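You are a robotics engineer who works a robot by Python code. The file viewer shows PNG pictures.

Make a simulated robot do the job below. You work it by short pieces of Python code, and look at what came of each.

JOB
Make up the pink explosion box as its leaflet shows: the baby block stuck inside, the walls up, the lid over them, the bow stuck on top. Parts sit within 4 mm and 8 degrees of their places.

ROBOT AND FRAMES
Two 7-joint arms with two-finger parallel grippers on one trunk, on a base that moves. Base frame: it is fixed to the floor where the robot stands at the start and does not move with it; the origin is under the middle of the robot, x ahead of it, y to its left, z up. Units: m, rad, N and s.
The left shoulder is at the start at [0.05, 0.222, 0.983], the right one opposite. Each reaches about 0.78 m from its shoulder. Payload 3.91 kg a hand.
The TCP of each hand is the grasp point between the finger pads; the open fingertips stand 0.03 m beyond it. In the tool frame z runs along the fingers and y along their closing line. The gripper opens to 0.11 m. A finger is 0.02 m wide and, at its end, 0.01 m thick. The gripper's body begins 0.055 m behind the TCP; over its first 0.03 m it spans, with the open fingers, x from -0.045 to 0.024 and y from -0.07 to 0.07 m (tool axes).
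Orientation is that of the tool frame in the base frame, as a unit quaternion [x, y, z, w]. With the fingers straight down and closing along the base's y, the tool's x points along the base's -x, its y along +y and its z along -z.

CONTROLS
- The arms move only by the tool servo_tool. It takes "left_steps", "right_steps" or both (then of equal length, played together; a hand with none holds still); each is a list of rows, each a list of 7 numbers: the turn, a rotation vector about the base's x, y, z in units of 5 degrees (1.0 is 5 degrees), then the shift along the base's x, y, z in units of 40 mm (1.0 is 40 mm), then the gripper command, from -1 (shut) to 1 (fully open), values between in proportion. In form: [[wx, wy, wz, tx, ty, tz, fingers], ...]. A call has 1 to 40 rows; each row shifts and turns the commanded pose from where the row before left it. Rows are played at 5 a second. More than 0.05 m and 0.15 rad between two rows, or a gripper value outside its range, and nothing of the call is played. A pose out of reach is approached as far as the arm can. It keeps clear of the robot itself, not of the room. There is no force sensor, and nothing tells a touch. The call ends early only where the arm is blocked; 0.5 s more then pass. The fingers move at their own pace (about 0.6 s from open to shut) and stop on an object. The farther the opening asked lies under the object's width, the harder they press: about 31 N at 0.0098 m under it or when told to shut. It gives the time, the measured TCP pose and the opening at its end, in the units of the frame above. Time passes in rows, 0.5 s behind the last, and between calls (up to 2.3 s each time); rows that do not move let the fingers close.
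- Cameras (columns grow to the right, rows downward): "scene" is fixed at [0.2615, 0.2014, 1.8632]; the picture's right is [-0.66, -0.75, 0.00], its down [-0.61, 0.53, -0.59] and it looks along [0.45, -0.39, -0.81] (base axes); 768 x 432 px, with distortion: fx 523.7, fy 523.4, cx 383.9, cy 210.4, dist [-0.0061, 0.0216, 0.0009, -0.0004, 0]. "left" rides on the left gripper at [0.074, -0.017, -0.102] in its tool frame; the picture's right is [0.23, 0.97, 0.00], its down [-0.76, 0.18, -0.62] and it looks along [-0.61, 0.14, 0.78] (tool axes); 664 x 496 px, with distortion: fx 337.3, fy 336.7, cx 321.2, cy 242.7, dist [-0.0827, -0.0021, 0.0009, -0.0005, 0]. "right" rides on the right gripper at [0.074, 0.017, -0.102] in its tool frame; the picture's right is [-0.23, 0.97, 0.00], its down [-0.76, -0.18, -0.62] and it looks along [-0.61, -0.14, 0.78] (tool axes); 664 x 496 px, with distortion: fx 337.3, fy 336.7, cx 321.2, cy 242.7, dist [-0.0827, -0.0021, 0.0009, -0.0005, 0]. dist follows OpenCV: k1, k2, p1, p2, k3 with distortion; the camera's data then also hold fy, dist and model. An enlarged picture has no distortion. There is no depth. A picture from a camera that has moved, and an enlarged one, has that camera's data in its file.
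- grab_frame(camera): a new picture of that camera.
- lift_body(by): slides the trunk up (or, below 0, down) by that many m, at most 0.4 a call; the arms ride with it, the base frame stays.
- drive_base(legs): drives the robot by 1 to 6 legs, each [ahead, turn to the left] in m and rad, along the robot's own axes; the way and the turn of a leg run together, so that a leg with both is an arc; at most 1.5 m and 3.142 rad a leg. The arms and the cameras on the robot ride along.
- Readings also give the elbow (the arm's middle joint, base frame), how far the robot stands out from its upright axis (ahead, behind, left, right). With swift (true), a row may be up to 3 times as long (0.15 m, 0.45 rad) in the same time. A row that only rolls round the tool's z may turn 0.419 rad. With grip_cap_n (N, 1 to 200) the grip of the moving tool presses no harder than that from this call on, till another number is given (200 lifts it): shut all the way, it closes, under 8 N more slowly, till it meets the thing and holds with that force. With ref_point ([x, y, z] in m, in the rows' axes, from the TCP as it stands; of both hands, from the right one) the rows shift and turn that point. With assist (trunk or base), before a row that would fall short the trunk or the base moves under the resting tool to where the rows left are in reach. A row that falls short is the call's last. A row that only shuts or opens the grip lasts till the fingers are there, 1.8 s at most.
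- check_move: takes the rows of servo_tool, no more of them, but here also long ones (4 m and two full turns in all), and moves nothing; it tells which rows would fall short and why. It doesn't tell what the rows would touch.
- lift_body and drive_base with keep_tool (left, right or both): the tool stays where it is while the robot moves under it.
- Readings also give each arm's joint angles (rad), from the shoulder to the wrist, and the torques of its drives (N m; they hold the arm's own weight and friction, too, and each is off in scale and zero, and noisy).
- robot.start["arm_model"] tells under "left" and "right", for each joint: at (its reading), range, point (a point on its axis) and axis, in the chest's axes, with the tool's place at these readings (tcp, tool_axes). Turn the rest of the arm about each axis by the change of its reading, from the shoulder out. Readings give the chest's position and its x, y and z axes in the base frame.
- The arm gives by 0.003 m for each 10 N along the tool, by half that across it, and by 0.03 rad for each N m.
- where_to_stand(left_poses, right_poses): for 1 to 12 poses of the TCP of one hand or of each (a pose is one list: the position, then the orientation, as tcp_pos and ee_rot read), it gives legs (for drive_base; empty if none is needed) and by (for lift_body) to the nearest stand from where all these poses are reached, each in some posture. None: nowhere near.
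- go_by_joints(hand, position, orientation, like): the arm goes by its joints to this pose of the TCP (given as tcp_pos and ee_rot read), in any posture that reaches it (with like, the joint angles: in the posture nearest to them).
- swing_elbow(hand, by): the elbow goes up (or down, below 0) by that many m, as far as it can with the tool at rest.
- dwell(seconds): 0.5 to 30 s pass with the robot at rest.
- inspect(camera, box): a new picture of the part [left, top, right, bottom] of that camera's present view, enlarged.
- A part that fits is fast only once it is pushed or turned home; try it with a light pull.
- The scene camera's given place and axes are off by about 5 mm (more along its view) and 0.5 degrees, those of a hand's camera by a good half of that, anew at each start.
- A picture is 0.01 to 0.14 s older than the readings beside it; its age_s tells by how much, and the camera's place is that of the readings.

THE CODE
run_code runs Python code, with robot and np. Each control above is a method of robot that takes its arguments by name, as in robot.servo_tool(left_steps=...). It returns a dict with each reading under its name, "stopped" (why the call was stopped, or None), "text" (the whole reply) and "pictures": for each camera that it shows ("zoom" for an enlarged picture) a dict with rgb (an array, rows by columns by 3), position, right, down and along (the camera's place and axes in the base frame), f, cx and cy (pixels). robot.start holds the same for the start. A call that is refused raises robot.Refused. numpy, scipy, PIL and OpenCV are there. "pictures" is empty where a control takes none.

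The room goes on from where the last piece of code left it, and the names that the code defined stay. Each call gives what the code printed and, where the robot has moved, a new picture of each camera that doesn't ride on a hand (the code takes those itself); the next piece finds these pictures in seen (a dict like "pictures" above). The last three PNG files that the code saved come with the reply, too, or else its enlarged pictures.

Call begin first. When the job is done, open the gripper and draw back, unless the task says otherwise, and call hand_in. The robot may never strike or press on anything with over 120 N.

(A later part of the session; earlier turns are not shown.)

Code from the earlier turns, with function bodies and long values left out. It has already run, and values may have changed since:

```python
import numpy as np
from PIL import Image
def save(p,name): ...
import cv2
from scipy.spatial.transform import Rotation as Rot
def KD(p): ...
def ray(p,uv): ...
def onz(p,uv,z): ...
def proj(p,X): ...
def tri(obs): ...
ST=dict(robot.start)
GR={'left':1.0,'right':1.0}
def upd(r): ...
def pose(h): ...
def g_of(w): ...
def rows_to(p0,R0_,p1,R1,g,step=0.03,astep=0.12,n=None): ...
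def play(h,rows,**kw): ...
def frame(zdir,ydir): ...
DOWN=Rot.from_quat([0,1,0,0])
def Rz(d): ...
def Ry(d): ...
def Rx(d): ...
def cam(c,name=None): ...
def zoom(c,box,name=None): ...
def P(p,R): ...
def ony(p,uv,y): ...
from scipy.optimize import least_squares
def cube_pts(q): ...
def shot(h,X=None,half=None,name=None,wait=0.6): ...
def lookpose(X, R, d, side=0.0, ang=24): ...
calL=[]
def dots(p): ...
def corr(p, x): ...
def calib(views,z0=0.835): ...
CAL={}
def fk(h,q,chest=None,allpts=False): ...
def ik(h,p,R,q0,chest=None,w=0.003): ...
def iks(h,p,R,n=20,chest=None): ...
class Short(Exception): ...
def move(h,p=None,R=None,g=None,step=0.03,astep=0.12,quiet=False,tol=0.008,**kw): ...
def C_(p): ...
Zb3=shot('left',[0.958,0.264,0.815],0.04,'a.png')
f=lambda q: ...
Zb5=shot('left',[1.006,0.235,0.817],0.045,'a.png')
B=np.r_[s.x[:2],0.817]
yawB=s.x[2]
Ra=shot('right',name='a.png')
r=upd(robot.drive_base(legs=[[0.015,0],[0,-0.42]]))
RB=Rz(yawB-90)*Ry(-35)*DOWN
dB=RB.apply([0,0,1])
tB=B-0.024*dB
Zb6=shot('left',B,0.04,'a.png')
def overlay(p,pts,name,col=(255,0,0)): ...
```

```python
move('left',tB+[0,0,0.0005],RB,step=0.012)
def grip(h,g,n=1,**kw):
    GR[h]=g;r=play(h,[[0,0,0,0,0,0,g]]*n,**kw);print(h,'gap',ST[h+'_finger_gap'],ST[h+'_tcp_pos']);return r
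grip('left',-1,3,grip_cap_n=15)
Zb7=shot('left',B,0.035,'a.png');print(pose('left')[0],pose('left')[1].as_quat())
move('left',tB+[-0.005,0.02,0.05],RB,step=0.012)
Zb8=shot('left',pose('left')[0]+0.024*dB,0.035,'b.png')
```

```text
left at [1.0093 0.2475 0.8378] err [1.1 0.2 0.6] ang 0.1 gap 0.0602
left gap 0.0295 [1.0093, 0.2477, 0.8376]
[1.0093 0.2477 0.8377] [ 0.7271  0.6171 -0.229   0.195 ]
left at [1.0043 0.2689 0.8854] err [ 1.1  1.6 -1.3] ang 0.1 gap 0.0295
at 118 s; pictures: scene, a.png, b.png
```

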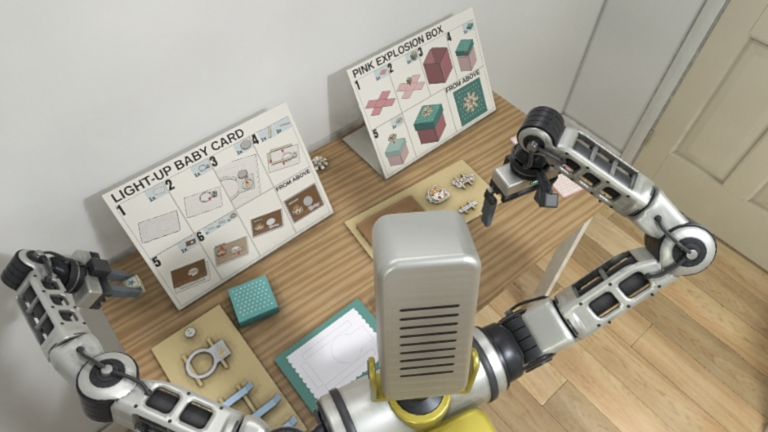

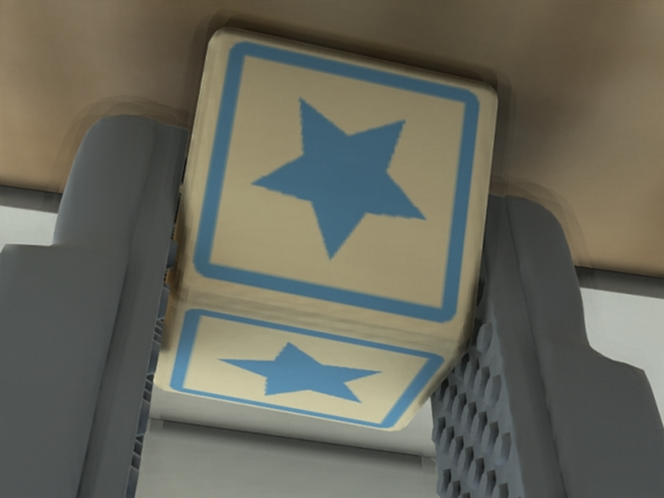

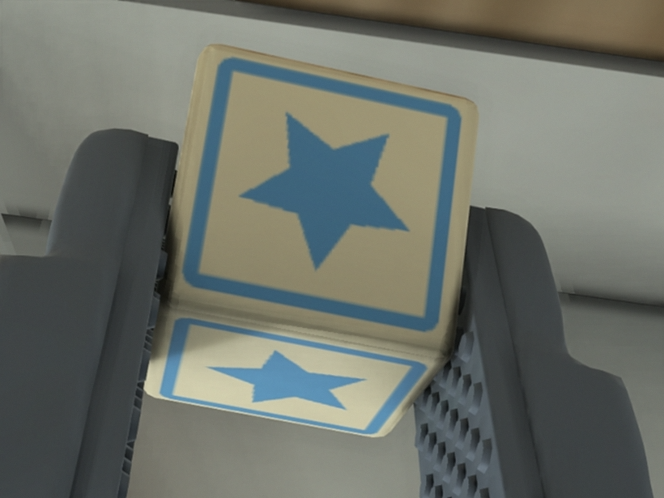

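```python
def cube_in(q):
    k=0.0227/2;s=0.015
    pts=np.array([(-k,s,-k),(k,s,-k),(k,s,k),(-k,s,k),(-k,k,s),(k,k,s),(k,-k,s),(-k,-k,s)])
    return (Rot.from_rotvec(q[3:6])*Rz(yawB)).apply(pts)+q[:3]
o7=np.array([(244,54),(464,102),(442,309),(210,263),(199,316),(429,359),(384,423),(183,390)],float)
o8=np.array([(233,70),(447,117),(425,317),(198,274),(189,325),(412,366),(369,428),(174,395)],float)
for Z,o in((Zb7,o7),(Zb8,o8)):
    s=least_squares(lambda q:(proj(C_(Z),cube_in(q))-o).ravel(),np.r_[Z['tcp']+0.024*dB,0,0,0],x_scale=[.001]*3+[.02]*3)
    inT=Z['R'].inv().apply(s.x[:3]-Z['tcp']);Rin=Z['R'].inv()*Rot.from_rotvec(s.x[3:6])*Rz(yawB)
    print(s.x[:3],np.degrees(s.x[3:]),s.fun.std(),'in tool',inT)
move('left',[0.92,0.30,0.98],RB)
move('left',[0.76,0.12,1.04],Rz(-10)*RB)
print(ST['left_joint angles'],ST['stands out'])
r=upd(robot.drive_base(legs=[[0,0.26],[-0.30,0]]));print(r['robot x, y, heading'],r['stands out'],r['left_finger_gap'])
```

```text
[1.0067 0.2376 0.8195] [-0.0908  0.3661  1.1656] 1.2144666826465835 in tool [ 0.002  -0.001   0.0209]
[1.0014 0.2559 0.8677] [0.2325 0.1885 1.2837] 0.9731760935837449 in tool [-0.0008 -0.0008  0.0218]
left at [0.9181 0.2992 0.9813] err [-1.9 -0.8  1.3] ang 0.1 gap 0.0295
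left at [0.7599 0.1206 1.0398] err [-0.1  0.6 -0.2] ang 0.33 gap 0.0295
[2.529, 1.154, -1.988, 1.862, -0.597, 1.525, 2.292] [0.403, 0.293, 0.555, 0.538]
[0.0729, -0.0022, 0.0] [0.403, 0.293, 0.555, 0.538] 0.0295
at 125 s; pictures: scene
```

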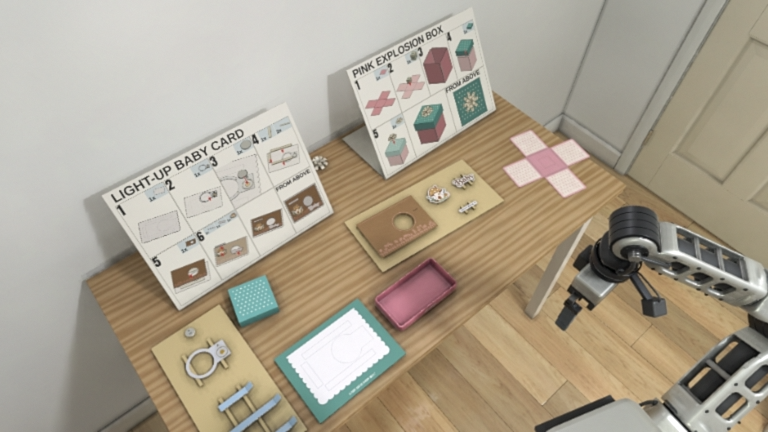

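```python
for Z in [Zb3,Zb5,Zb6,Zb7,Zb8]+calL[:4]:
    print(Z['R'].inv().apply(Z['position']-Z['tcp']),Z['R'].inv().apply(Z['along']),Z['R'].inv().apply(Z['right']),Z['f'],Z['cx'],Z['cy'],Z['rgb'].shape)
Zb9=shot('left',pose('left')[0]+0.024*pose('left')[1].apply([0,0,1]),0.035,'a.png');print({k:v for k,v in Zb9.items() if k!='rgb'})
```

```text
[ 0.0736 -0.0167 -0.1032] [-0.6066  0.141   0.7824] [0.2271 0.9739 0.0005] 1925.5 616.0 788.7 (498, 664, 3)
[ 0.0751 -0.0183 -0.1028] [-0.6081  0.1424  0.781 ] [0.2281 0.9737 0.0002] 1869.3 814.9 673.2 (498, 664, 3)
[ 0.0749 -0.017  -0.1032] [-0.6065  0.1408  0.7824] [0.2262 0.974  0.    ] 1492.3 325.7 669.6 (498, 664, 3)
[ 0.0732 -0.0186 -0.1033] [-0.6066  0.1431  0.7821] [ 0.2294  0.9733 -0.    ] 1378.0 332.5 451.3 (498, 664, 3)
[ 0.0707 -0.0182 -0.1029] [-0.6067  0.1407  0.7822] [0.2274 0.9738 0.0012] 1342.2 318.3 456.6 (498, 664, 3)
[ 0.0737 -0.0177 -0.1033] [-0.6067  0.1416  0.7822] [0.2273 0.9738 0.0002] 773.7 332.1 522.3 (498, 664, 3)
[ 0.0733 -0.0173 -0.1031] [-0.6091  0.1421  0.7802] [0.2282 0.9736 0.0009] 775.3 342.1 515.6 (498, 664, 3)
[ 0.073  -0.0162 -0.1028] [-0.6073  0.1423  0.7815] [ 0.227   0.974  -0.0009] 843.9 338.9 545.0 (498, 664, 3)
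[ 0.0741 -0.0152 -0.1027] [-0.6052  0.1407  0.7836] [ 0.2255  0.9743 -0.0007] 888.1 347.7 552.5 (498, 664, 3)
{'position': array([0.4031, 0.3359, 1.082 ]), 'right': array([ 0.9838,  0.119 , -0.1339]), 'down': array([ 0.1626, -0.2778,  0.9468]), 'along': array([ 0.0754, -0.9533, -0.2927]), 'f': 1366.5, 'cx': 313.9, 'cy': 443.9, 'age_s': 0.031, 'tcp': array([0.4135, 0.2163, 1.0392]), 'R': Rotation.from_matrix(array([[ 0.0549,  0.9974, -0.0469],
                            [ 0.8182, -0.0718, -0.5704],
                            [-0.5723, -0.007 , -0.82  ]])), 'hand': 'left'}
at 125 s; pictures: scene, a.png
```

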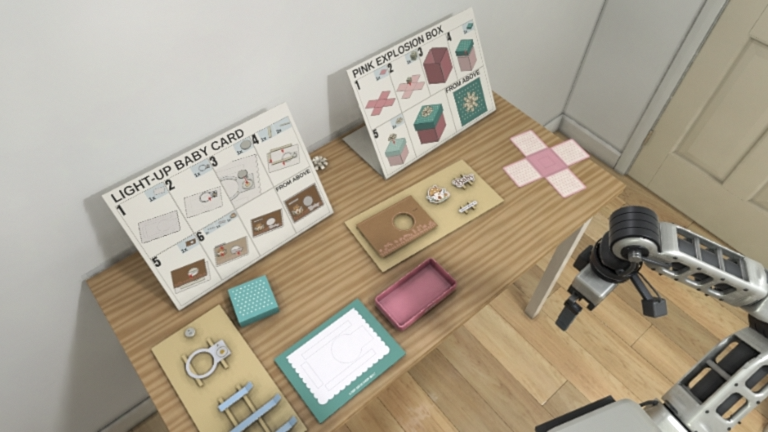

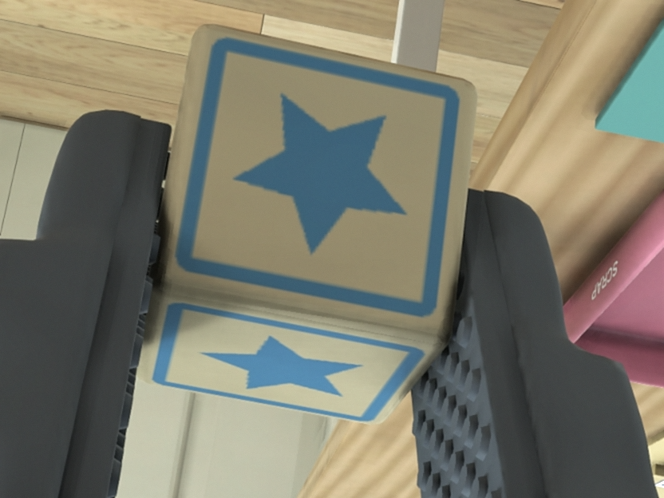

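```python
NOM={}
for h,sg in(('left',1),('right',-1)):
    al=np.array([-0.6070,0.1415*sg,0.7820]);ri=np.array([0.2275*sg,0.9738,0.0]);M=np.stack([ri,np.cross(al,ri),al],1);U,_,Vt=np.linalg.svd(M)
    NOM[h]=(np.array([0.0737,-0.0172*sg,-0.1030]),U@Vt)
def rigid(p):
    q=dict(p);t,M=NOM[p['hand']];q['position']=p['tcp']+p['R'].apply(t);C=p['R'].as_matrix()@M
    q['right'],q['down'],q['along']=C.T;return q
x,XL2=calib([rigid(p) for p in calL]);print(XL2.mean(0))
```

```text
corr [ 2.4453  3.0244 -0.543 ] [0.5501 0.0429 0.0544] z 0.8254616777310159
[[-0.07, -0.95], [-0.64, 1.18], [-0.44, 0.24], [0.63, -0.35], [0.27, 0.39], [-0.12, -0.95], [0.39, 0.15], [-0.12, 0.13], [0.11, 0.2]] 0.1427149714081325
[0.8369 0.0732 0.8255]
at 125 s; pictures: none, as the robot has not moved
```

```python
tp=np.array([0.44,-0.25,1.06])
for o in iks('right',tp,DOWN,16): print(o[0].round(2),round(o[1],2),o[2].round(2))
q,e,a,mg=ik('right',tp,DOWN,np.array([2.3,0.6,-1.8,1.5,-0.8,1.8,-2.2]));print(q,e,a,mg)
r=upd(robot.go_by_joints(hand='right',position=tp.tolist(),orientation=[0,1,0,0],like=q.tolist()));print(r['text'])
```

```text
[-0.41  2.34  0.93  1.7   2.33 -1.78  0.73] 0.22 [ 0.22 -0.42  1.18]
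[-0.4   2.34  0.92  1.7  -0.81  1.78 -2.42] 0.22 [ 0.22 -0.42  1.18]
[ 2.44  0.89 -1.8   1.7  -0.96  1.95 -2.27] 0.06 [ 0.26 -0.44  1.13]
[ 2.44  0.89 -1.79  1.7   2.18 -1.95  0.87] 0.06 [ 0.26 -0.44  1.13]
[ 2.4432  0.8901 -1.7957  1.7019 -0.9572  1.9498 -2.2697] 3.2765890660664066e-06 7.548530279915463e-05 0.057324459605141875
Traceback (most recent call last):
  File "code31", line 4, in <module>
    r=upd(robot.go_by_joints(hand='right',position=tp.tolist(),orientation=[0,1,0,0],like=q.tolist()));print(r['text'])
          ~~~~~~~~~~~~~~~~~~^^^^^^^^^^^^^^^^^^^^^^^^^^^^^^^^^^^^^^^^^^^^^^^^^^^^^^^^^^^^^^^^^^^^^^^^^
Refused: it found no way there; nothing moved
at 125 s; pictures: scene
```

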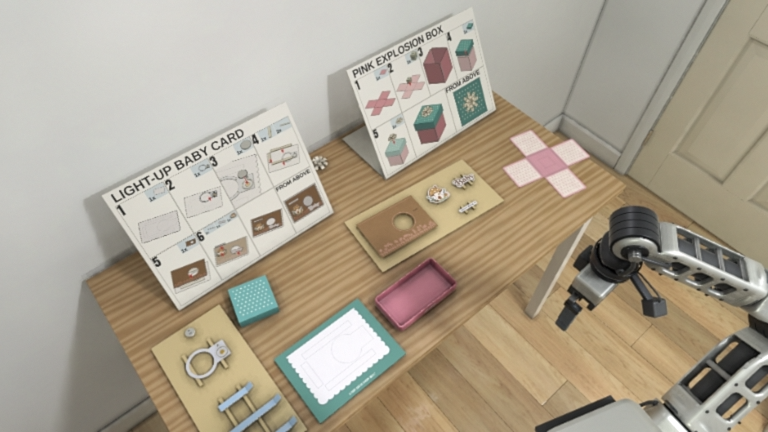

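```python
move('right',[0.36,-0.50,0.92],DOWN)
print(ST['right_joint angles'],ST['right_elbow'])
tp=np.array([0.40,-0.42,0.95])
q,e,a,mg=ik('right',tp,DOWN,np.array([2.3,1.0,-1.8,1.5,-0.8,1.8,-2.2]));print(q,e,a,mg)
try:
    r=upd(robot.go_by_joints(hand='right',position=tp.tolist(),orientation=[0,1,0,0],like=q.tolist()));print(r['text'])
except robot.Refused as e: print(e)
```

```text
right at [ 0.3611 -0.5     0.9207] err [1.1 0.  0.7] ang 0.28 gap 0.1099
[1.091, 1.784, -0.747, 1.841, -1.375, 1.878, -3.009] [0.0842, -0.5167, 1.0192]
[ 2.6071  1.469  -2.1287  1.8966 -1.3175  1.9871 -2.6863] 2.7450321469426254e-05 0.0002728428404954757 0.02000000000000024
t: 131.1
left_tcp_pos: [0.4131, 0.2168, 1.038]
left_ee_rot: [0.697, 0.651, -0.221, 0.204]
left_finger_gap: 0.0295
left_joint angles: [2.522, 1.157, -1.986, 1.868, -0.6, 1.522, 2.29]
left_joint torques: [9.71, -6.05, 4.59, -2.43, 0.73, -0.36, -0.02]
left_elbow: [0.2058, 0.4888, 1.0901]
right_tcp_pos: [0.4, -0.4197, 0.9497]
right_ee_rot: [0.0, 1.0, 0.0, -0.001]
right_finger_gap: 0.1099
right_joint angles: [2.424, 1.478, -1.93, 1.894, -1.33, 2.011, -2.684]
right_joint torques: [5.17, -7.08, 5.62, -0.42, -0.07, -0.11, 0.03]
right_elbow: [0.1573, -0.5176, 1.0151]
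trunk travel left (down, up): [-0.223, 0.26]
robot x, y, heading: [0.0735, -0.0023, 0.003]
stands out: [0.403, 0.293, 0.555, 0.576]
chest position: [0.0726, -0.0014, 0.9839]
chest axes: [[1.0, 0.0023, -0.0001], [-0.0023, 1.0, 0.0], [0.0001, 0.0, 1.0]]
at 131 s; pictures: scene
```

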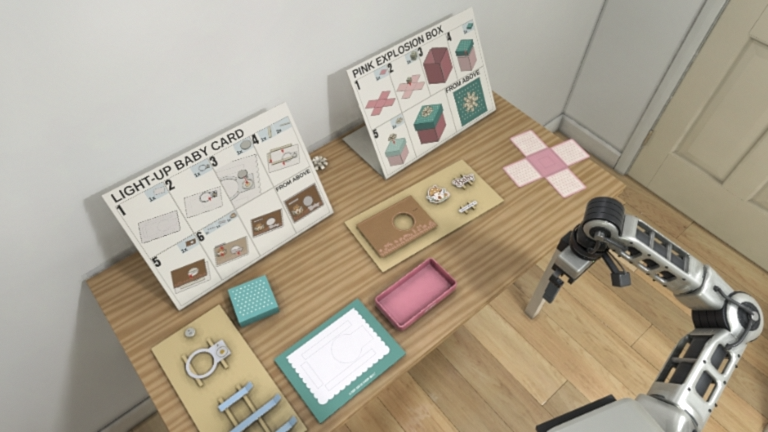

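```python
move('right',[0.46,-0.17,1.02],DOWN)
print(ST['right_joint angles'],ST['stands out'])
r=upd(robot.drive_base(legs=[[0,-0.6],[0.11,0],[0,-0.97],[0.61,0],[0,1.57]]));print(r['text'])
```

```text
right at [ 0.4591 -0.1704  1.021 ] err [-0.9 -0.4  1. ] ang 0.2 gap 0.1099
[2.403, 0.691, -1.881, 1.726, -0.916, 1.726, -2.155] [0.434, 0.293, 0.555, 0.466]
t: 145.6
left_tcp_pos: [0.5098, -0.4654, 1.0384]
left_ee_rot: [0.705, 0.643, -0.224, 0.2]
left_finger_gap: 0.0295
left_joint angles: [2.522, 1.152, -1.979, 1.859, -0.597, 1.529, 2.292]
left_joint torques: [9.87, -6.99, 4.53, -2.65, 0.69, -0.33, 0.0]
left_elbow: [0.3109, -0.1913, 1.0877]
right_tcp_pos: [0.5479, -0.8523, 1.0193]
right_ee_rot: [0.011, 1.0, 0.0, -0.001]
right_finger_gap: 0.1099
right_joint angles: [2.402, 0.693, -1.878, 1.728, -0.918, 1.726, -2.154]
right_joint torques: [9.68, -1.58, 4.93, -2.57, 0.03, -0.08, 0.01]
right_elbow: [0.372, -1.0737, 1.1532]
trunk travel left (down, up): [-0.222, 0.261]
robot x, y, heading: [0.1659, -0.6775, -0.023]
stands out: [0.434, 0.293, 0.555, 0.467]
chest position: [0.1664, -0.6736, 0.9795]
chest axes: [[0.9998, -0.0208, -0.0001], [0.0208, 0.9998, 0.0001], [0.0001, -0.0001, 1.0]]
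at 146 s; pictures: scene
```

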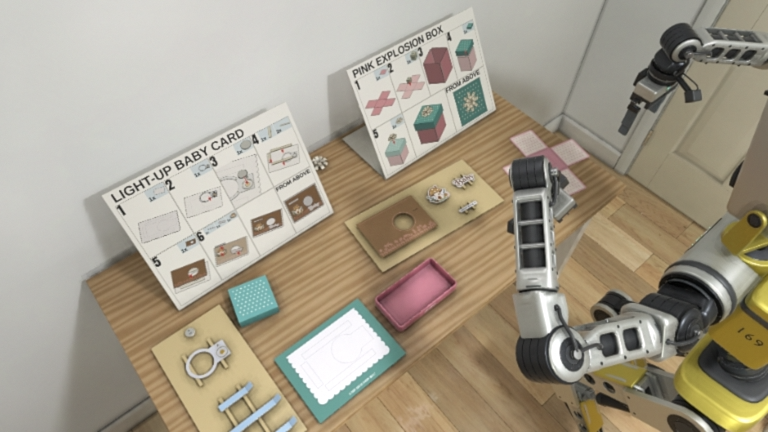

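```python
BOX=np.array([0.675,-0.745,0.802])
calR=[]
for i,(R,d) in enumerate([(Rz(0)*DOWN,0.33),(Rz(-50)*DOWN,0.25),(Rz(-130)*DOWN,0.25)]):
    move('right',lookpose(BOX,R,d,ang=20),R)
    calR.append(shot('right',BOX,0.17 if i==0 else 0.075,'abc'[i]+'.png'))
print(ST['right_joint angles'])
```

```text
right at [ 0.6353 -0.7445  1.0103] err [-0.8  0.5  0.2] ang 0.34 gap 0.1099
right at [ 0.667  -0.7364  0.9349] err [-0.6 -0.2 -0. ] ang 0.17 gap 0.1099
right at [ 0.682  -0.7374  0.936 ] err [-0.4 -1.2  1.1] ang 0.48 gap 0.1099
[2.19, 0.101, -2.189, 1.093, -0.778, 1.466, -0.15]
at 154 s; pictures: scene, a.png, b.png, c.png
```

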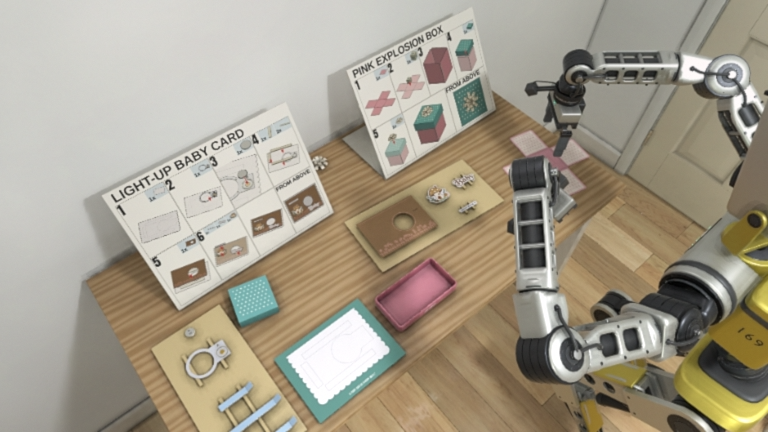

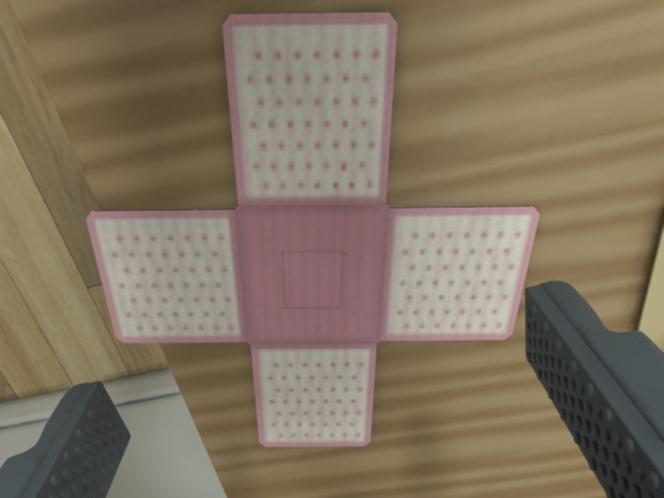

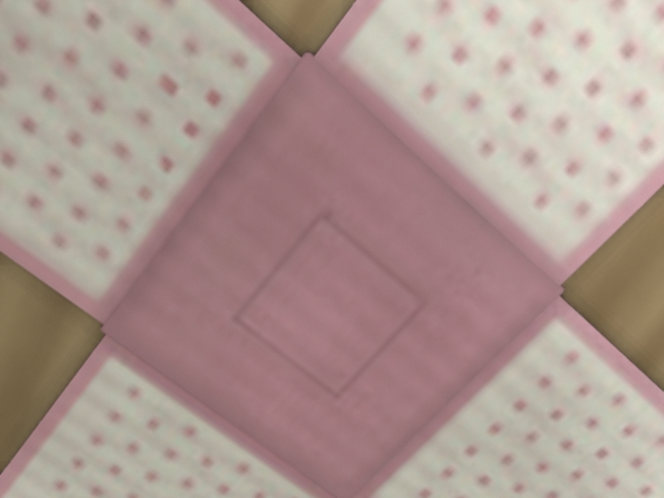

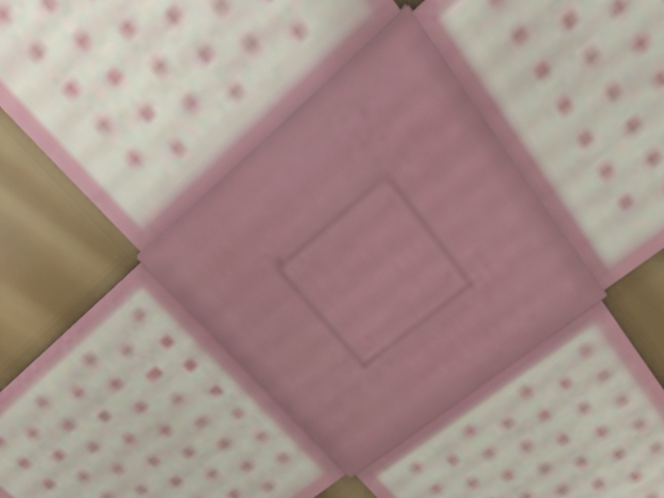

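```python
for i,(R,d) in enumerate([(Rz(-170)*DOWN,0.22),(Rz(-130)*Ry(20)*DOWN,0.22),(Rz(-90)*Ry(10)*DOWN,0.30),(Rz(-90)*DOWN,0.18),(Rz(-90)*Rx(20)*DOWN,0.22),(Rz(-60)*Ry(25)*DOWN,0.24),(Rz(-30)*Rx(-20)*DOWN,0.22),(Rz(-13)*DOWN,0.18),(Rz(-13)*Ry(-25)*DOWN,0.2),(Rz(10)*Ry(-25)*DOWN,0.28),(Rz(0)*Rx(20)*DOWN,0.24),(Rz(-13)*Ry(10)*DOWN,0.24)]):
    try: move('right',lookpose(BOX,R,d,ang=20),R,quiet=True)
    except Short: print('short',i)
    calR.append(shot('right',BOX,0.11))
def ortho(p,c,z,half=0.06,res=0.0004):
    n=int(2*half/res);g=(np.arange(n)-(n-1)/2)*res
    XX,YY=np.meshgrid(c[0]-g,c[1]-g,indexing='ij')   # up = +x, left = +y
    W=np.stack([XX.ravel(),YY.ravel(),np.full(n*n,z)],1)
    uv=proj(p,W).astype(np.float32).reshape(n,n,2)
    im=cv2.remap(np.asarray(p['rgb']).astype(np.uint8),uv[...,0],uv[...,1],cv2.INTER_LINEAR)
    ok=(uv[...,0]>1)&(uv[...,0]<p['rgb'].shape[1]-2)&(uv[...,1]>1)&(uv[...,1]<p['rgb'].shape[0]-2)
    return im,ok,(lambda px:np.c_[c[0]-(np.atleast_2d(px)[:,1]-(n-1)/2)*res,c[1]-(np.atleast_2d(px)[:,0]-(n-1)/2)*res,np.full(len(np.atleast_2d(px)),z)])
ims=[ortho(p,BOX,0.802,0.065) for p in calR]
Image.fromarray(np.vstack([np.hstack([im[0] for im in ims[k*5:k*5+5]]) for k in range(3)])).save('a.png')
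```

```text
at 178 s; pictures: scene, a.png
```

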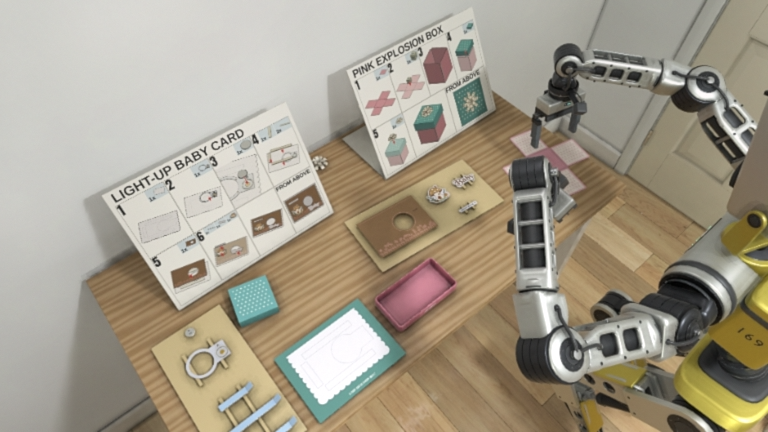

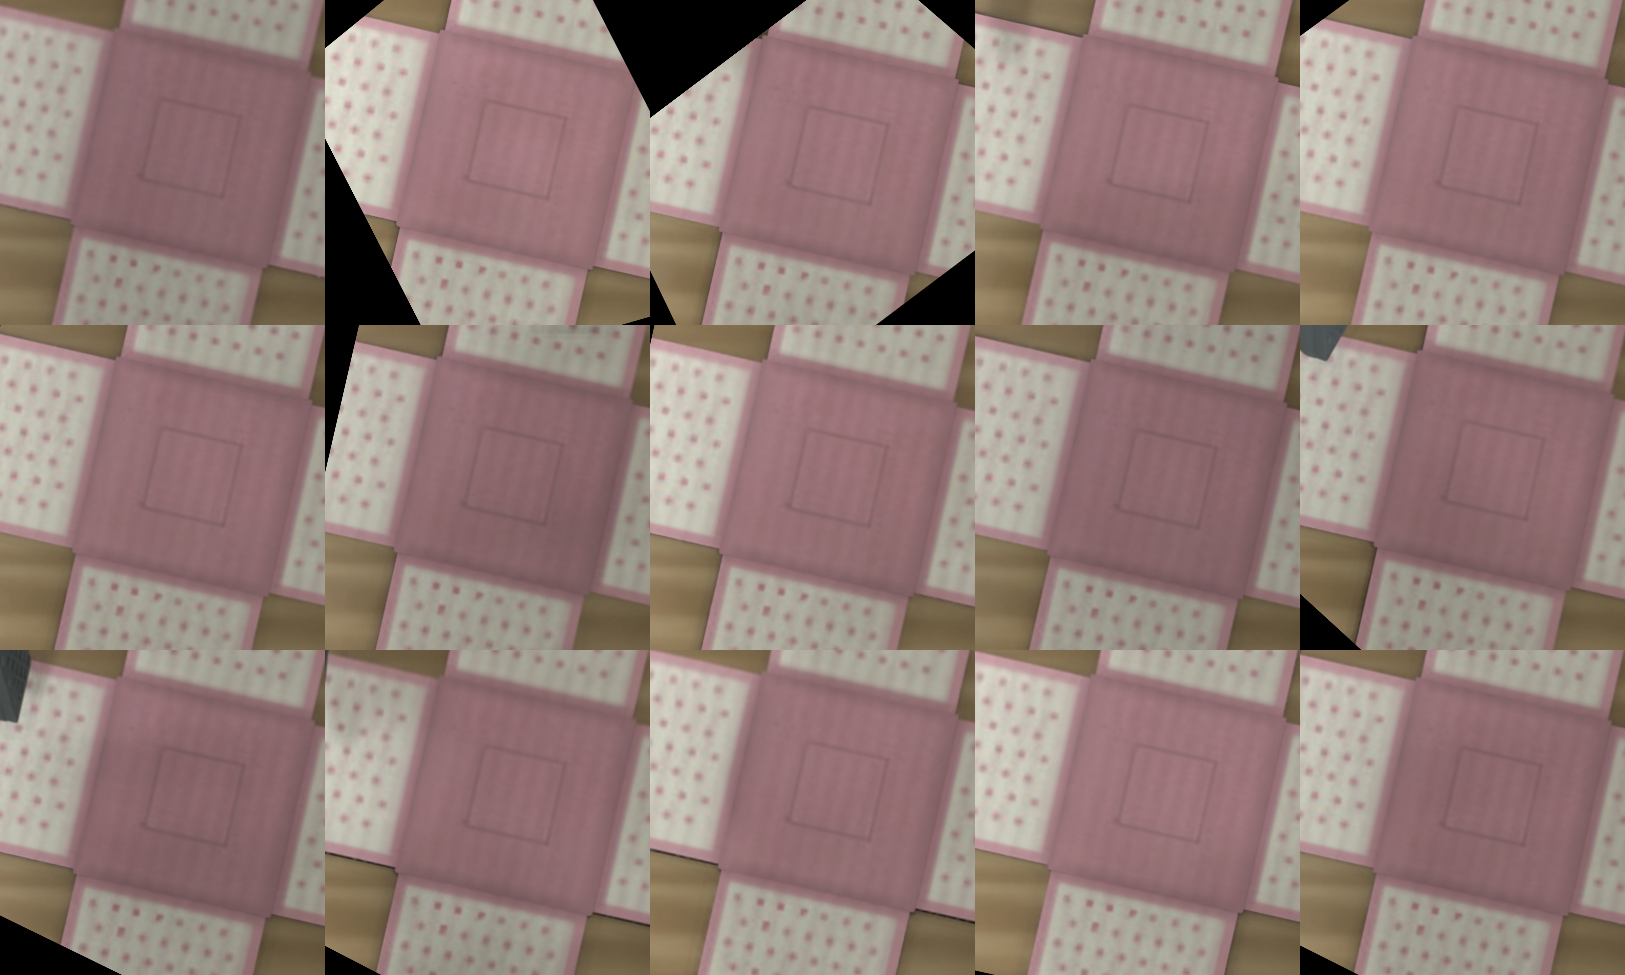

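```python
def prep(im):
    g=im[...,1].astype(np.float32);return g-cv2.GaussianBlur(g,(0,0),15)
BOX=np.array([0.680,-0.756,0.802])
ims=[ortho(p,BOX,0.802,0.065) for p in calR]
ref=prep(ims[7][0]);n=ref.shape[0]
gp=np.array([(x,y) for x in np.linspace(60,n-60,4) for y in np.linspace(60,n-60,4)],np.float32)
obsR=[];vw=[]
for k,(p,(im,ok,back)) in enumerate(zip(calR,ims)):
    if k in(1,2): continue
    m=(ok&(im[...,0]>85)).astype(np.uint8);m=cv2.erode(m,np.ones((15,15),np.uint8))
    cc,H=cv2.findTransformECC(ref,prep(im),np.eye(3,dtype=np.float32),cv2.MOTION_HOMOGRAPHY,(3,100,1e-6),m,7)
    obsR.append(proj(p,back(cv2.perspectiveTransform(gp[None],H)[0])));vw.append(p);print(round(cc,3),end=' ')
def avgcam(p):
    r=rigid(p);q=dict(p)
    for k in('position','right','down','along'): q[k]=(np.array(p[k])+r[k])/2
    return q
def calib2(views,obs,X0):
    N=len(X0)
    def f(q):
        X=np.c_[q[7:].reshape(-1,2),np.full(N,q[6])]
        return np.concatenate([((proj(corr(p,q[:6]),X)-o)/p['f']*((X.mean(0)-p['position'])@p['along'])*1000).ravel() for p,o in zip(views,obs)]+[q[:3]/0.003*2,q[3:6]/0.005*2])
    s=least_squares(f,np.r_[np.zeros(6),X0[0,2],X0[:,:2].ravel()],x_scale=0.001)
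    res=s.fun[:-6].reshape(len(views),N,2)
    print('\ncorr',s.x[:3]*1000,np.degrees(s.x[3:6]),'z',s.x[6],'rms',res.mean(1).std().round(2),res.std(1).max().round(2))
    return s.x[:6],np.c_[s.x[7:].reshape(-1,2),np.full(N,s.x[6])]
X0=ims[7][2](gp)
for fn in (lambda p:p,rigid,avgcam):
    x,XX=calib2([fn(p) for p in vw],obsR,X0);print(XX.mean(0)-X0.mean(0))
CAL['right']=x
CAL['left'],XL=calib([avgcam(p) for p in calL]);print(XL.mean(0))
def C_(p): return corr(avgcam(p),CAL[p['hand']])
def CR(p): return corr(rigid(p),CAL[p['hand']])
```

```text
0.995 0.986 0.99 0.996 0.99 1.0 0.993 0.995 0.983 0.99 0.993 0.994 0.996 
corr [ 1.4664 -1.2822 -1.2914] [ 0.0092 -0.0411 -0.0775] z 0.8021707178718857 rms 0.63 0.25
[0.0016 0.0004 0.0002]

corr [ 0.7605 -0.9512 -0.2502] [0.1941 0.047  0.0043] z 0.8018609864900339 rms 0.51 0.26
[ 0.0019  0.0001 -0.0001]

corr [ 1.0887 -1.28   -0.2656] [ 0.1024  0.0091 -0.0354] z 0.8020062130439697 rms 0.37 0.21
[0.0017 0.0003 0.    ]
corr [ 2.396   2.1032 -2.0552] [ 0.179   0.0498 -0.0384] z 0.8268262093858725
[[0.02, -1.0], [-0.25, 0.49], [-0.37, -0.38], [0.29, 0.11], [0.02, 0.34], [0.33, -0.34], [-0.26, 0.45], [-0.09, 0.08], [0.33, 0.27]] 0.11877393184025624
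[0.8367 0.0727 0.8268]
at 178 s; pictures: none, as the robot has not moved
```

```python
p=C_(calR[1])
bc=np.array([onz(p,uv,0.802) for uv in [(307,52),(565,291),(102,329)]]);print(bc,np.linalg.norm(bc[0]-bc[1]),np.linalg.norm(bc[0]-bc[2]),(bc[1]+bc[2])/2)
sq=np.array([onz(p,uv,0.802) for uv in [(325,215),(424,303),(337,398),(236,318)]]);print(sq.mean(0),np.linalg.norm(sq-np.roll(sq,1,0),axis=1))
p=C_(calR[2])
bc=np.array([onz(p,uv,0.802) for uv in [(407,8),(607,296),(352,478),(137,259)]]);print(bc,np.linalg.norm(bc-np.roll(bc,1,0),axis=1),bc.mean(0))
e=bc-np.roll(bc,1,0);print(np.degrees(np.arctan2(e[:,1],e[:,0]))%90-90)
p=C_(calR[0])
for uv in [(231,14),(389,12),(539,214),(512,333),(366,446),(264,446),(117,336),(87,218),(103,284),(160,343),(228,497)]: print(uv,onz(p,uv,0.802))
```

```text
[[ 0.65   -0.7065  0.802 ]
 [ 0.7283 -0.7242  0.802 ]
 [ 0.6326 -0.7841  0.802 ]] 0.08025907093827771 0.0795613736234562 [ 0.6804 -0.7541  0.802 ]
[ 0.6805 -0.7544  0.802 ] [0.0329 0.0319 0.0329 0.033 ]
[[ 0.7276 -0.7262  0.802 ]
 [ 0.7102 -0.8042  0.802 ]
 [ 0.6324 -0.7866  0.802 ]
 [ 0.6495 -0.7085  0.802 ]] [0.0801 0.0799 0.0798 0.08  ] [ 0.6799 -0.7564  0.802 ]
[-12.7677 -12.5978 -12.6915 -12.395 ]
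(231, 14) [ 0.556  -0.7618  0.802 ]
(389, 12) [ 0.5712 -0.6948  0.802 ]
(539, 214) [ 0.673  -0.6306  0.802 ]
(512, 333) [ 0.7401 -0.6458  0.802 ]
(366, 446) [ 0.8052 -0.7464  0.802 ]
(264, 446) [ 0.7888 -0.8156  0.802 ]
(117, 336) [ 0.6872 -0.8781  0.802 ]
(87, 218) [ 0.62   -0.8633  0.802 ]
(103, 284) [ 0.6553 -0.8715  0.802 ]
(160, 343) [ 0.6976 -0.8547  0.802 ]
(228, 497) [ 0.8293 -0.8557  0.802 ]
at 178 s; pictures: none, as the robot has not moved
```

```python
BOX=np.array([0.6806,-0.7553,0.802]);yawX=-12.65
o9=np.array([(227,52),(445,100),(423,301),(191,258),(181,310),(410,352),(366,416),(165,380)],float)
k=0.0227/2;s_=0.015
FP=np.array([(-k,s_,-k),(k,s_,-k),(k,s_,k),(-k,s_,k),(-k,k,s_),(k,k,s_),(k,-k,s_),(-k,-k,s_)])
Rin0=(Rz(-90)*Ry(-35)*DOWN).inv()
for Z,o in((Zb7,o7),(Zb8,o8),(Zb9,o9)):
    s=least_squares(lambda q:(proj(CR(Z),Z['tcp']+Z['R'].apply((Rin0*Rot.from_rotvec(q[3:])).apply(FP)+q[:3]))-o).ravel(),[0,0,0.024,0,0,0],x_scale=[.001]*3+[.02]*3)
    print(s.x[:3],np.degrees(s.x[3:]),s.fun.std())
inT=s.x[:3].copy()
move('right',[0.55,-0.86,0.93],Rz(10)*Ry(-10)*DOWN)
RP=Rz(yawX-90)*Ry(-35)*DOWN
tP=BOX+[0,0,0.015]-RP.apply(inT)
move('left',tP+[0,0,0.08],RP)
move('left',tP+[0,0,0.008],RP,step=0.015)
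A1=shot('left',BOX+[0,0,0.015],0.05,'a.png');A2=shot('right',BOX+[0,0,0.012],0.05,'b.png',wait=0)
print(ST['left_joint angles'])
```

```text
[0.001  0.0006 0.024 ] [0.2148 0.3275 1.0473] 1.2144666825801873
[0.0009 0.0008 0.0244] [0.5541 0.2126 1.308 ] 0.9731760935658333
[0.0008 0.0008 0.0244] [0.3587 0.115  1.218 ] 1.3550264875264082
right at [ 0.5511 -0.8598  0.9316] err [1.1 0.2 1.6] ang 0.21 gap 0.1099
left at [ 0.6831 -0.7438  0.9178] err [ 0.3 -1.7  0.3] ang 0.11 gap 0.0295
left at [ 0.6834 -0.7395  0.8435] err [ 0.6  2.6 -2. ] ang 0.11 gap 0.0295
[1.82, 0.164, -1.96, 1.1, -0.637, 1.056, 2.028]
at 185 s; pictures: scene, a.png, b.png
```

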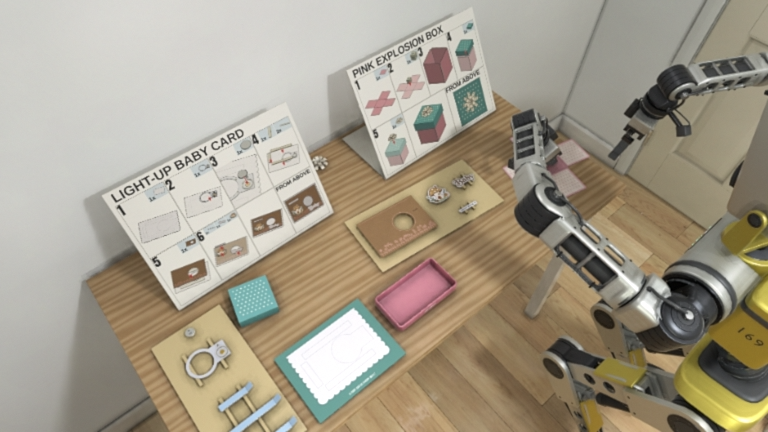

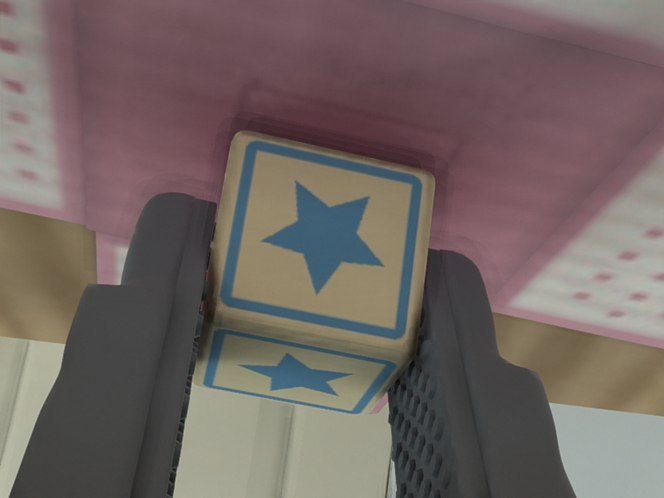

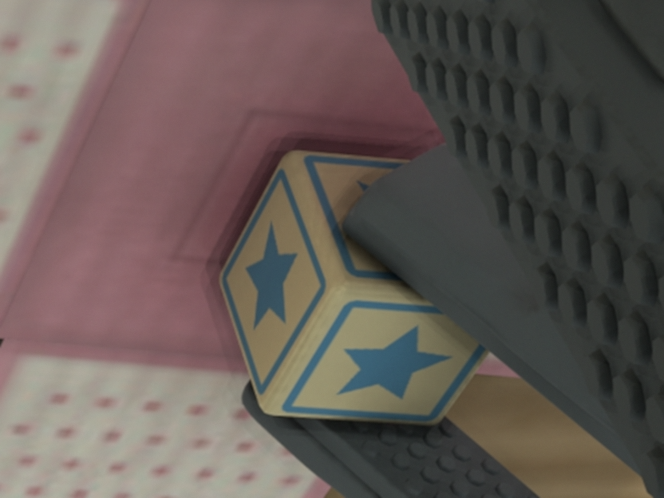

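```python
p=C_(A2)
PP=np.array([(-k,-s_,-k),(k,-s_,-k),(-k,-s_,k),(k,-s_,k),(-k,-k,s_),(k,-k,s_),(k,k,s_),(-s_,-k,-k),(-s_,-k,k)])
oo=np.array([(282,178),(227,277),(320,284),(260,386),(355,308),(290,408),(432,414),(315,162),(358,270)],float)
s=least_squares(lambda q:(proj(p,Rz(q[3]).apply(PP)+q[:3])-oo).ravel(),np.r_[BOX+[0,0,0.022],yawX],x_scale=[.001]*3+[1]);print(s.x,s.fun.std())
for uv,loc in (((249,110),(-.0164,-.0164)),((176,260),(.0164,-.0164)),((3,340),(.04,-.04))):
    print(onz(p,uv,0.802)-Rz(yawX).apply([*loc,0]))
t,R=pose('left');print('block by left',t+R.apply(inT))
p=C_(A1)
for uv,loc in (((254,88),(-.0164,.0164)),((459,136),(.0164,.0164)),((86,229),(-.04,-.04))):
    print(onz(p,uv,0.802)-Rz(yawX).apply([*loc,0]))
```

```text
[  0.6777  -0.7518   0.8239 -11.3614] 1.4294942943716606
[ 0.679 -0.755  0.802]
[ 0.68  -0.754  0.802]
[ 0.6799 -0.7532  0.802 ]
block by left [ 0.681  -0.7532  0.8243]
[ 0.6827 -0.7569  0.802 ]
[ 0.6812 -0.7566  0.802 ]
[ 0.6803 -0.7558  0.802 ]
at 185 s; pictures: none, as the robot has not moved
```

```python
def rel(h,d=(0,0,0),w=(0,0,0),step=0.01,astep=0.1,quiet=False,**kw):
    d=np.array(d,float);w=np.radians(np.array(w,float))
    n=max(1,int(np.ceil(max(np.linalg.norm(d)/step,np.linalg.norm(w)/astep))))
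    r=play(h,[list(w/n/np.radians(5))+list(d/n/0.04)+[GR[h]]]*n,**kw)
    if not quiet: print(h,ST[h+'_tcp_pos'],ST[h+'_finger_gap'],np.array(ST[h+'_joint torques']))
    if r.get('stopped') or 'out of reach' in r['text']: print(r['text']);raise Short()
    return r
rel('left',(0.0012,-0.0026,-0.005),(0,0,-1.0),grip_cap_n=25)
A1=shot('left',BOX+[0,0,0.015],0.05,'a.png');A2=shot('right',BOX+[0,0,0.012],0.05,'b.png',wait=0)
```

```text
left [0.6837, -0.7429, 0.8403] 0.0291 [20.55  0.77  4.74 -1.95  0.72 -0.25  0.03]
at 186 s; pictures: scene, a.png, b.png
```

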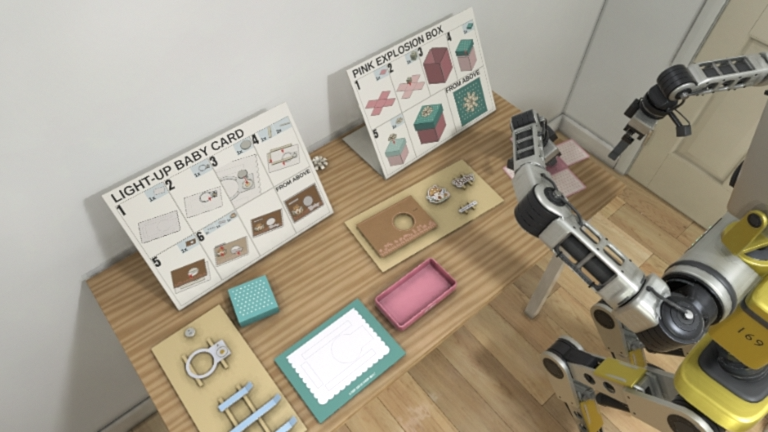

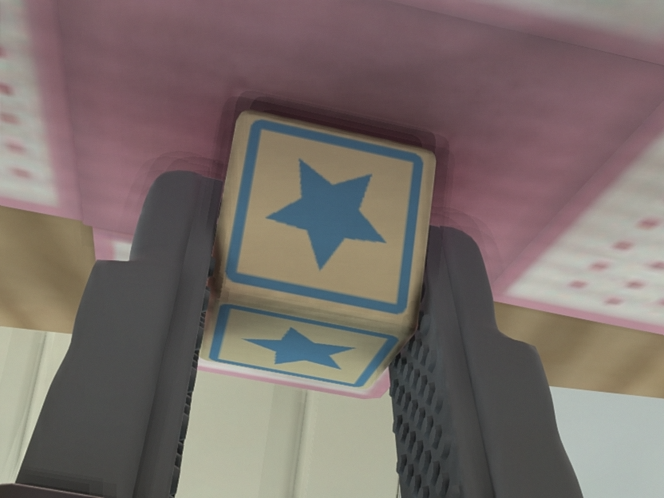

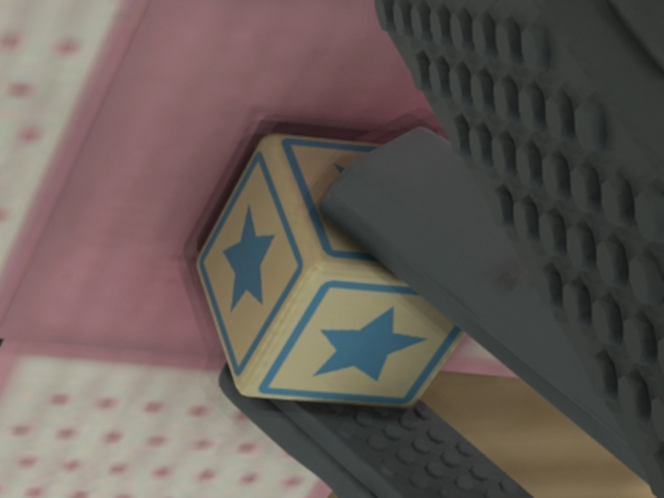

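```python
p=C_(A2)
oo=np.array([(260,161),(205,262),(296,266),(238,367),(331,290),(267,388),(409,397),(292,146),(334,251)],float)
s=least_squares(lambda q:(proj(p,Rz(q[3]).apply(PP)+q[:3])-oo).ravel(),np.r_[BOX+[0,0,0.022],yawX],x_scale=[.001]*3+[1]);print(s.x,s.fun.std())
print(onz(p,(3,340),0.802)-Rz(yawX).apply([.04,-.04,0]))
def jac(h):
    q=np.array(ST[h+'_joint angles']);J=np.zeros((6,7));p0,R0_=fk(h,q)
    for i in range(7):
        dq=q.copy();dq[i]+=1e-4;p1,R1=fk(h,dq);J[:3,i]=(p1-p0)/1e-4;J[3:,i]=cv2.Rodrigues(R1@R0_.T)[0].ravel()/1e-4
    return J
def force(h,t0):
    return np.linalg.lstsq(jac(h)[:3].T,np.array(ST[h+'_joint torques'])-t0,rcond=None)[0]
for i in range(3):
    rel('left',(0,0,-0.001))
t0=np.array(ST['left_joint torques'])
for i in range(3):
    rel('left',(0,0,-0.001));print(force('left',t0))
A2=shot('right',BOX+[0,0,0.012],0.05,'b.png')
```

```text
[  0.6794  -0.7539   0.8186 -11.59  ] 1.49985211070824
[ 0.6798 -0.7532  0.802 ]
left [0.6835, -0.7423, 0.8397] 0.0291 [19.83  0.11  4.75 -2.06  0.71 -0.28 -0.04]
left [0.6832, -0.7422, 0.8386] 0.0291 [19.27  0.07  4.57 -2.14  0.61 -0.22 -0.05]
left [0.6832, -0.7422, 0.8386] 0.0293 [18.43  0.26  4.33 -1.88  0.47 -0.26 -0.03]
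left [0.6832, -0.7422, 0.8385] 0.0293 [17.22  0.25  3.85 -1.75  0.25 -0.16 -0.06]
[ 0.2815 -0.1537 -2.2237]
left [0.6832, -0.7422, 0.8385] 0.0293 [16.25 -0.18  3.3  -1.71 -0.06 -0.14 -0.06]
[ 1.0514 -1.1684 -4.5353]
left [0.6832, -0.7422, 0.8385] 0.0293 [16.24 -1.4   2.65 -0.83 -0.15 -0.09  0.04]
[-0.3674 -2.1277 -5.394 ]
at 189 s; pictures: scene, b.png
```

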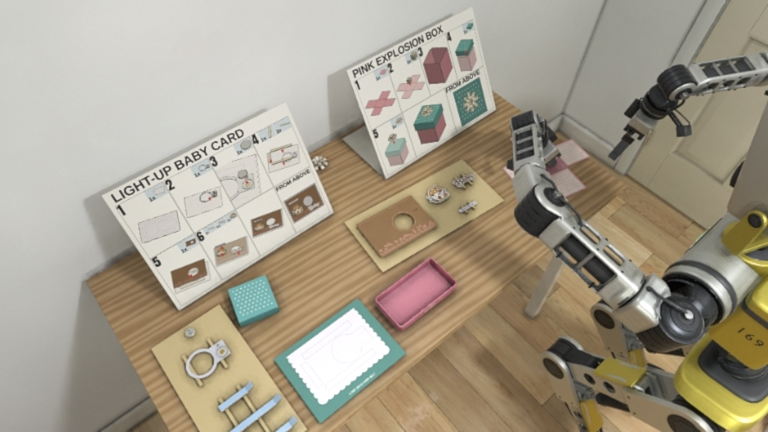

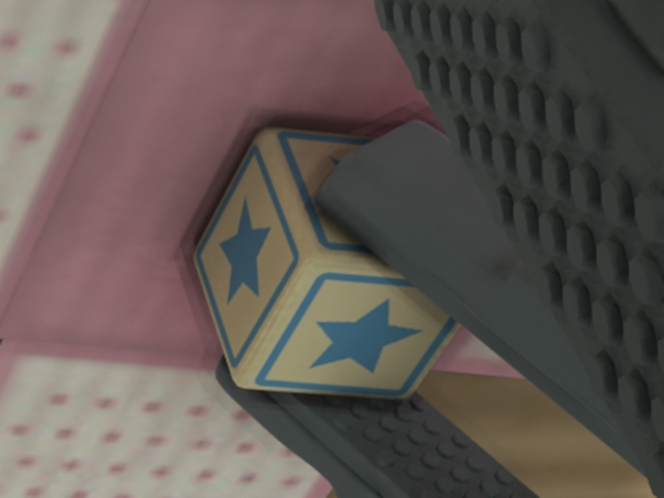

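```python
rel('left',(0,0,-0.002));print(force('left',t0));upd(robot.dwell(seconds=2))
move('right',[0.50,-0.90,0.88],Rz(25)*Ry(-40)*DOWN)
Q0=shot('right',BOX,0.16,'a.png')
rel('left',(0,0,0.006),step=0.003);rel('left',(0,0,0.015),step=0.003)
Q1=shot('right',BOX,0.16,'b.png')
```

```text
left [0.6832, -0.7422, 0.8385] 0.0293 [13.42 -0.71  2.06 -1.4  -0.6   0.02 -0.09]
[  2.0786  -2.5499 -10.2062]
right at [ 0.5114 -0.8927  0.8905] err [11.4  7.3 10.5] ang 6.58 gap 0.1099
t: 192.3
left_tcp_pos: [0.6833, -0.7421, 0.8384]
left_ee_rot: [0.748, 0.589, -0.238, 0.192]
left_finger_gap: 0.0293
left_joint angles: [1.798, 0.157, -1.955, 1.08, -0.639, 1.051, 1.997]
left_joint torques: [13.61, -1.55, 2.09, -1.03, -0.56, 0.08, -0.02]
left_elbow: [0.5116, -0.4303, 1.0409]
right_tcp_pos: [0.5114, -0.8927, 0.8905]
right_ee_rot: [-0.182, 0.939, 0.061, 0.287]
right_finger_gap: 0.1099
right_joint angles: [2.246, 1.356, -1.951, 2.515, -1.669, 1.185, -2.335]
right_joint torques: [5.35, -4.59, 4.55, -1.47, -0.29, -0.43, 0.04]
right_elbow: [0.2719, -1.1865, 1.0287]
right hand out of reach, approached as far as the arm can: row 5 (row 5: joint 4 at its end (1 is at the shoulder); short by 0.018 m and 0.122 rad)
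right joints allow a turn about the tool's z of: [5.236, -0.524]
trunk travel left (down, up): [-0.222, 0.261]
robot x, y, heading: [0.1659, -0.6775, -0.023]
stands out: [0.594, 0.293, 0.323, 0.571]
chest position: [0.1643, -0.6721, 0.9811]
chest axes: [[0.9998, -0.0206, 0.001], [0.0206, 0.9998, -0.0001], [-0.001, 0.0002, 1.0]]
Traceback (most recent call last):
  File "code42", line 2, in <module>
    move('right',[0.50,-0.90,0.88],Rz(25)*Ry(-40)*DOWN)
    ~~~~^^^^^^^^^^^^^^^^^^^^^^^^^^^^^^^^^^^^^^^^^^^^^^^
  File "code17", line 43, in move
    print(r['text']); raise Short()
                      ^^^^^^^^^^^^^
Short
at 192 s; pictures: scene
```

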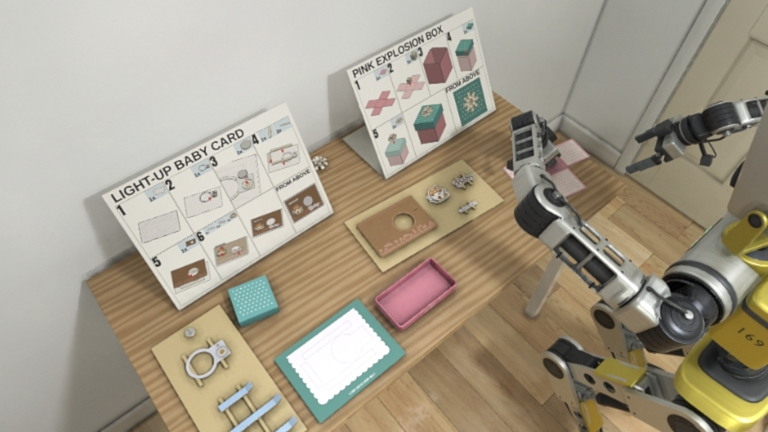

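```python
Q0=shot('right',BOX,0.16,'a.png')
rel('left',(0,0,0.006),step=0.003);rel('left',(0,0,0.015),step=0.003)
Q1=shot('right',BOX,0.16,'b.png');cam('left','c.png');None
```

```text
left [0.6834, -0.743, 0.8387] 0.0293 [20.31 -0.5   4.45 -2.14  0.66 -0.14  0.03]
left [0.6841, -0.7426, 0.8544] 0.0293 [19.51  0.46  4.81 -2.27  0.74 -0.2  -0.04]
at 196 s; pictures: scene, a.png, b.png, c.png
```

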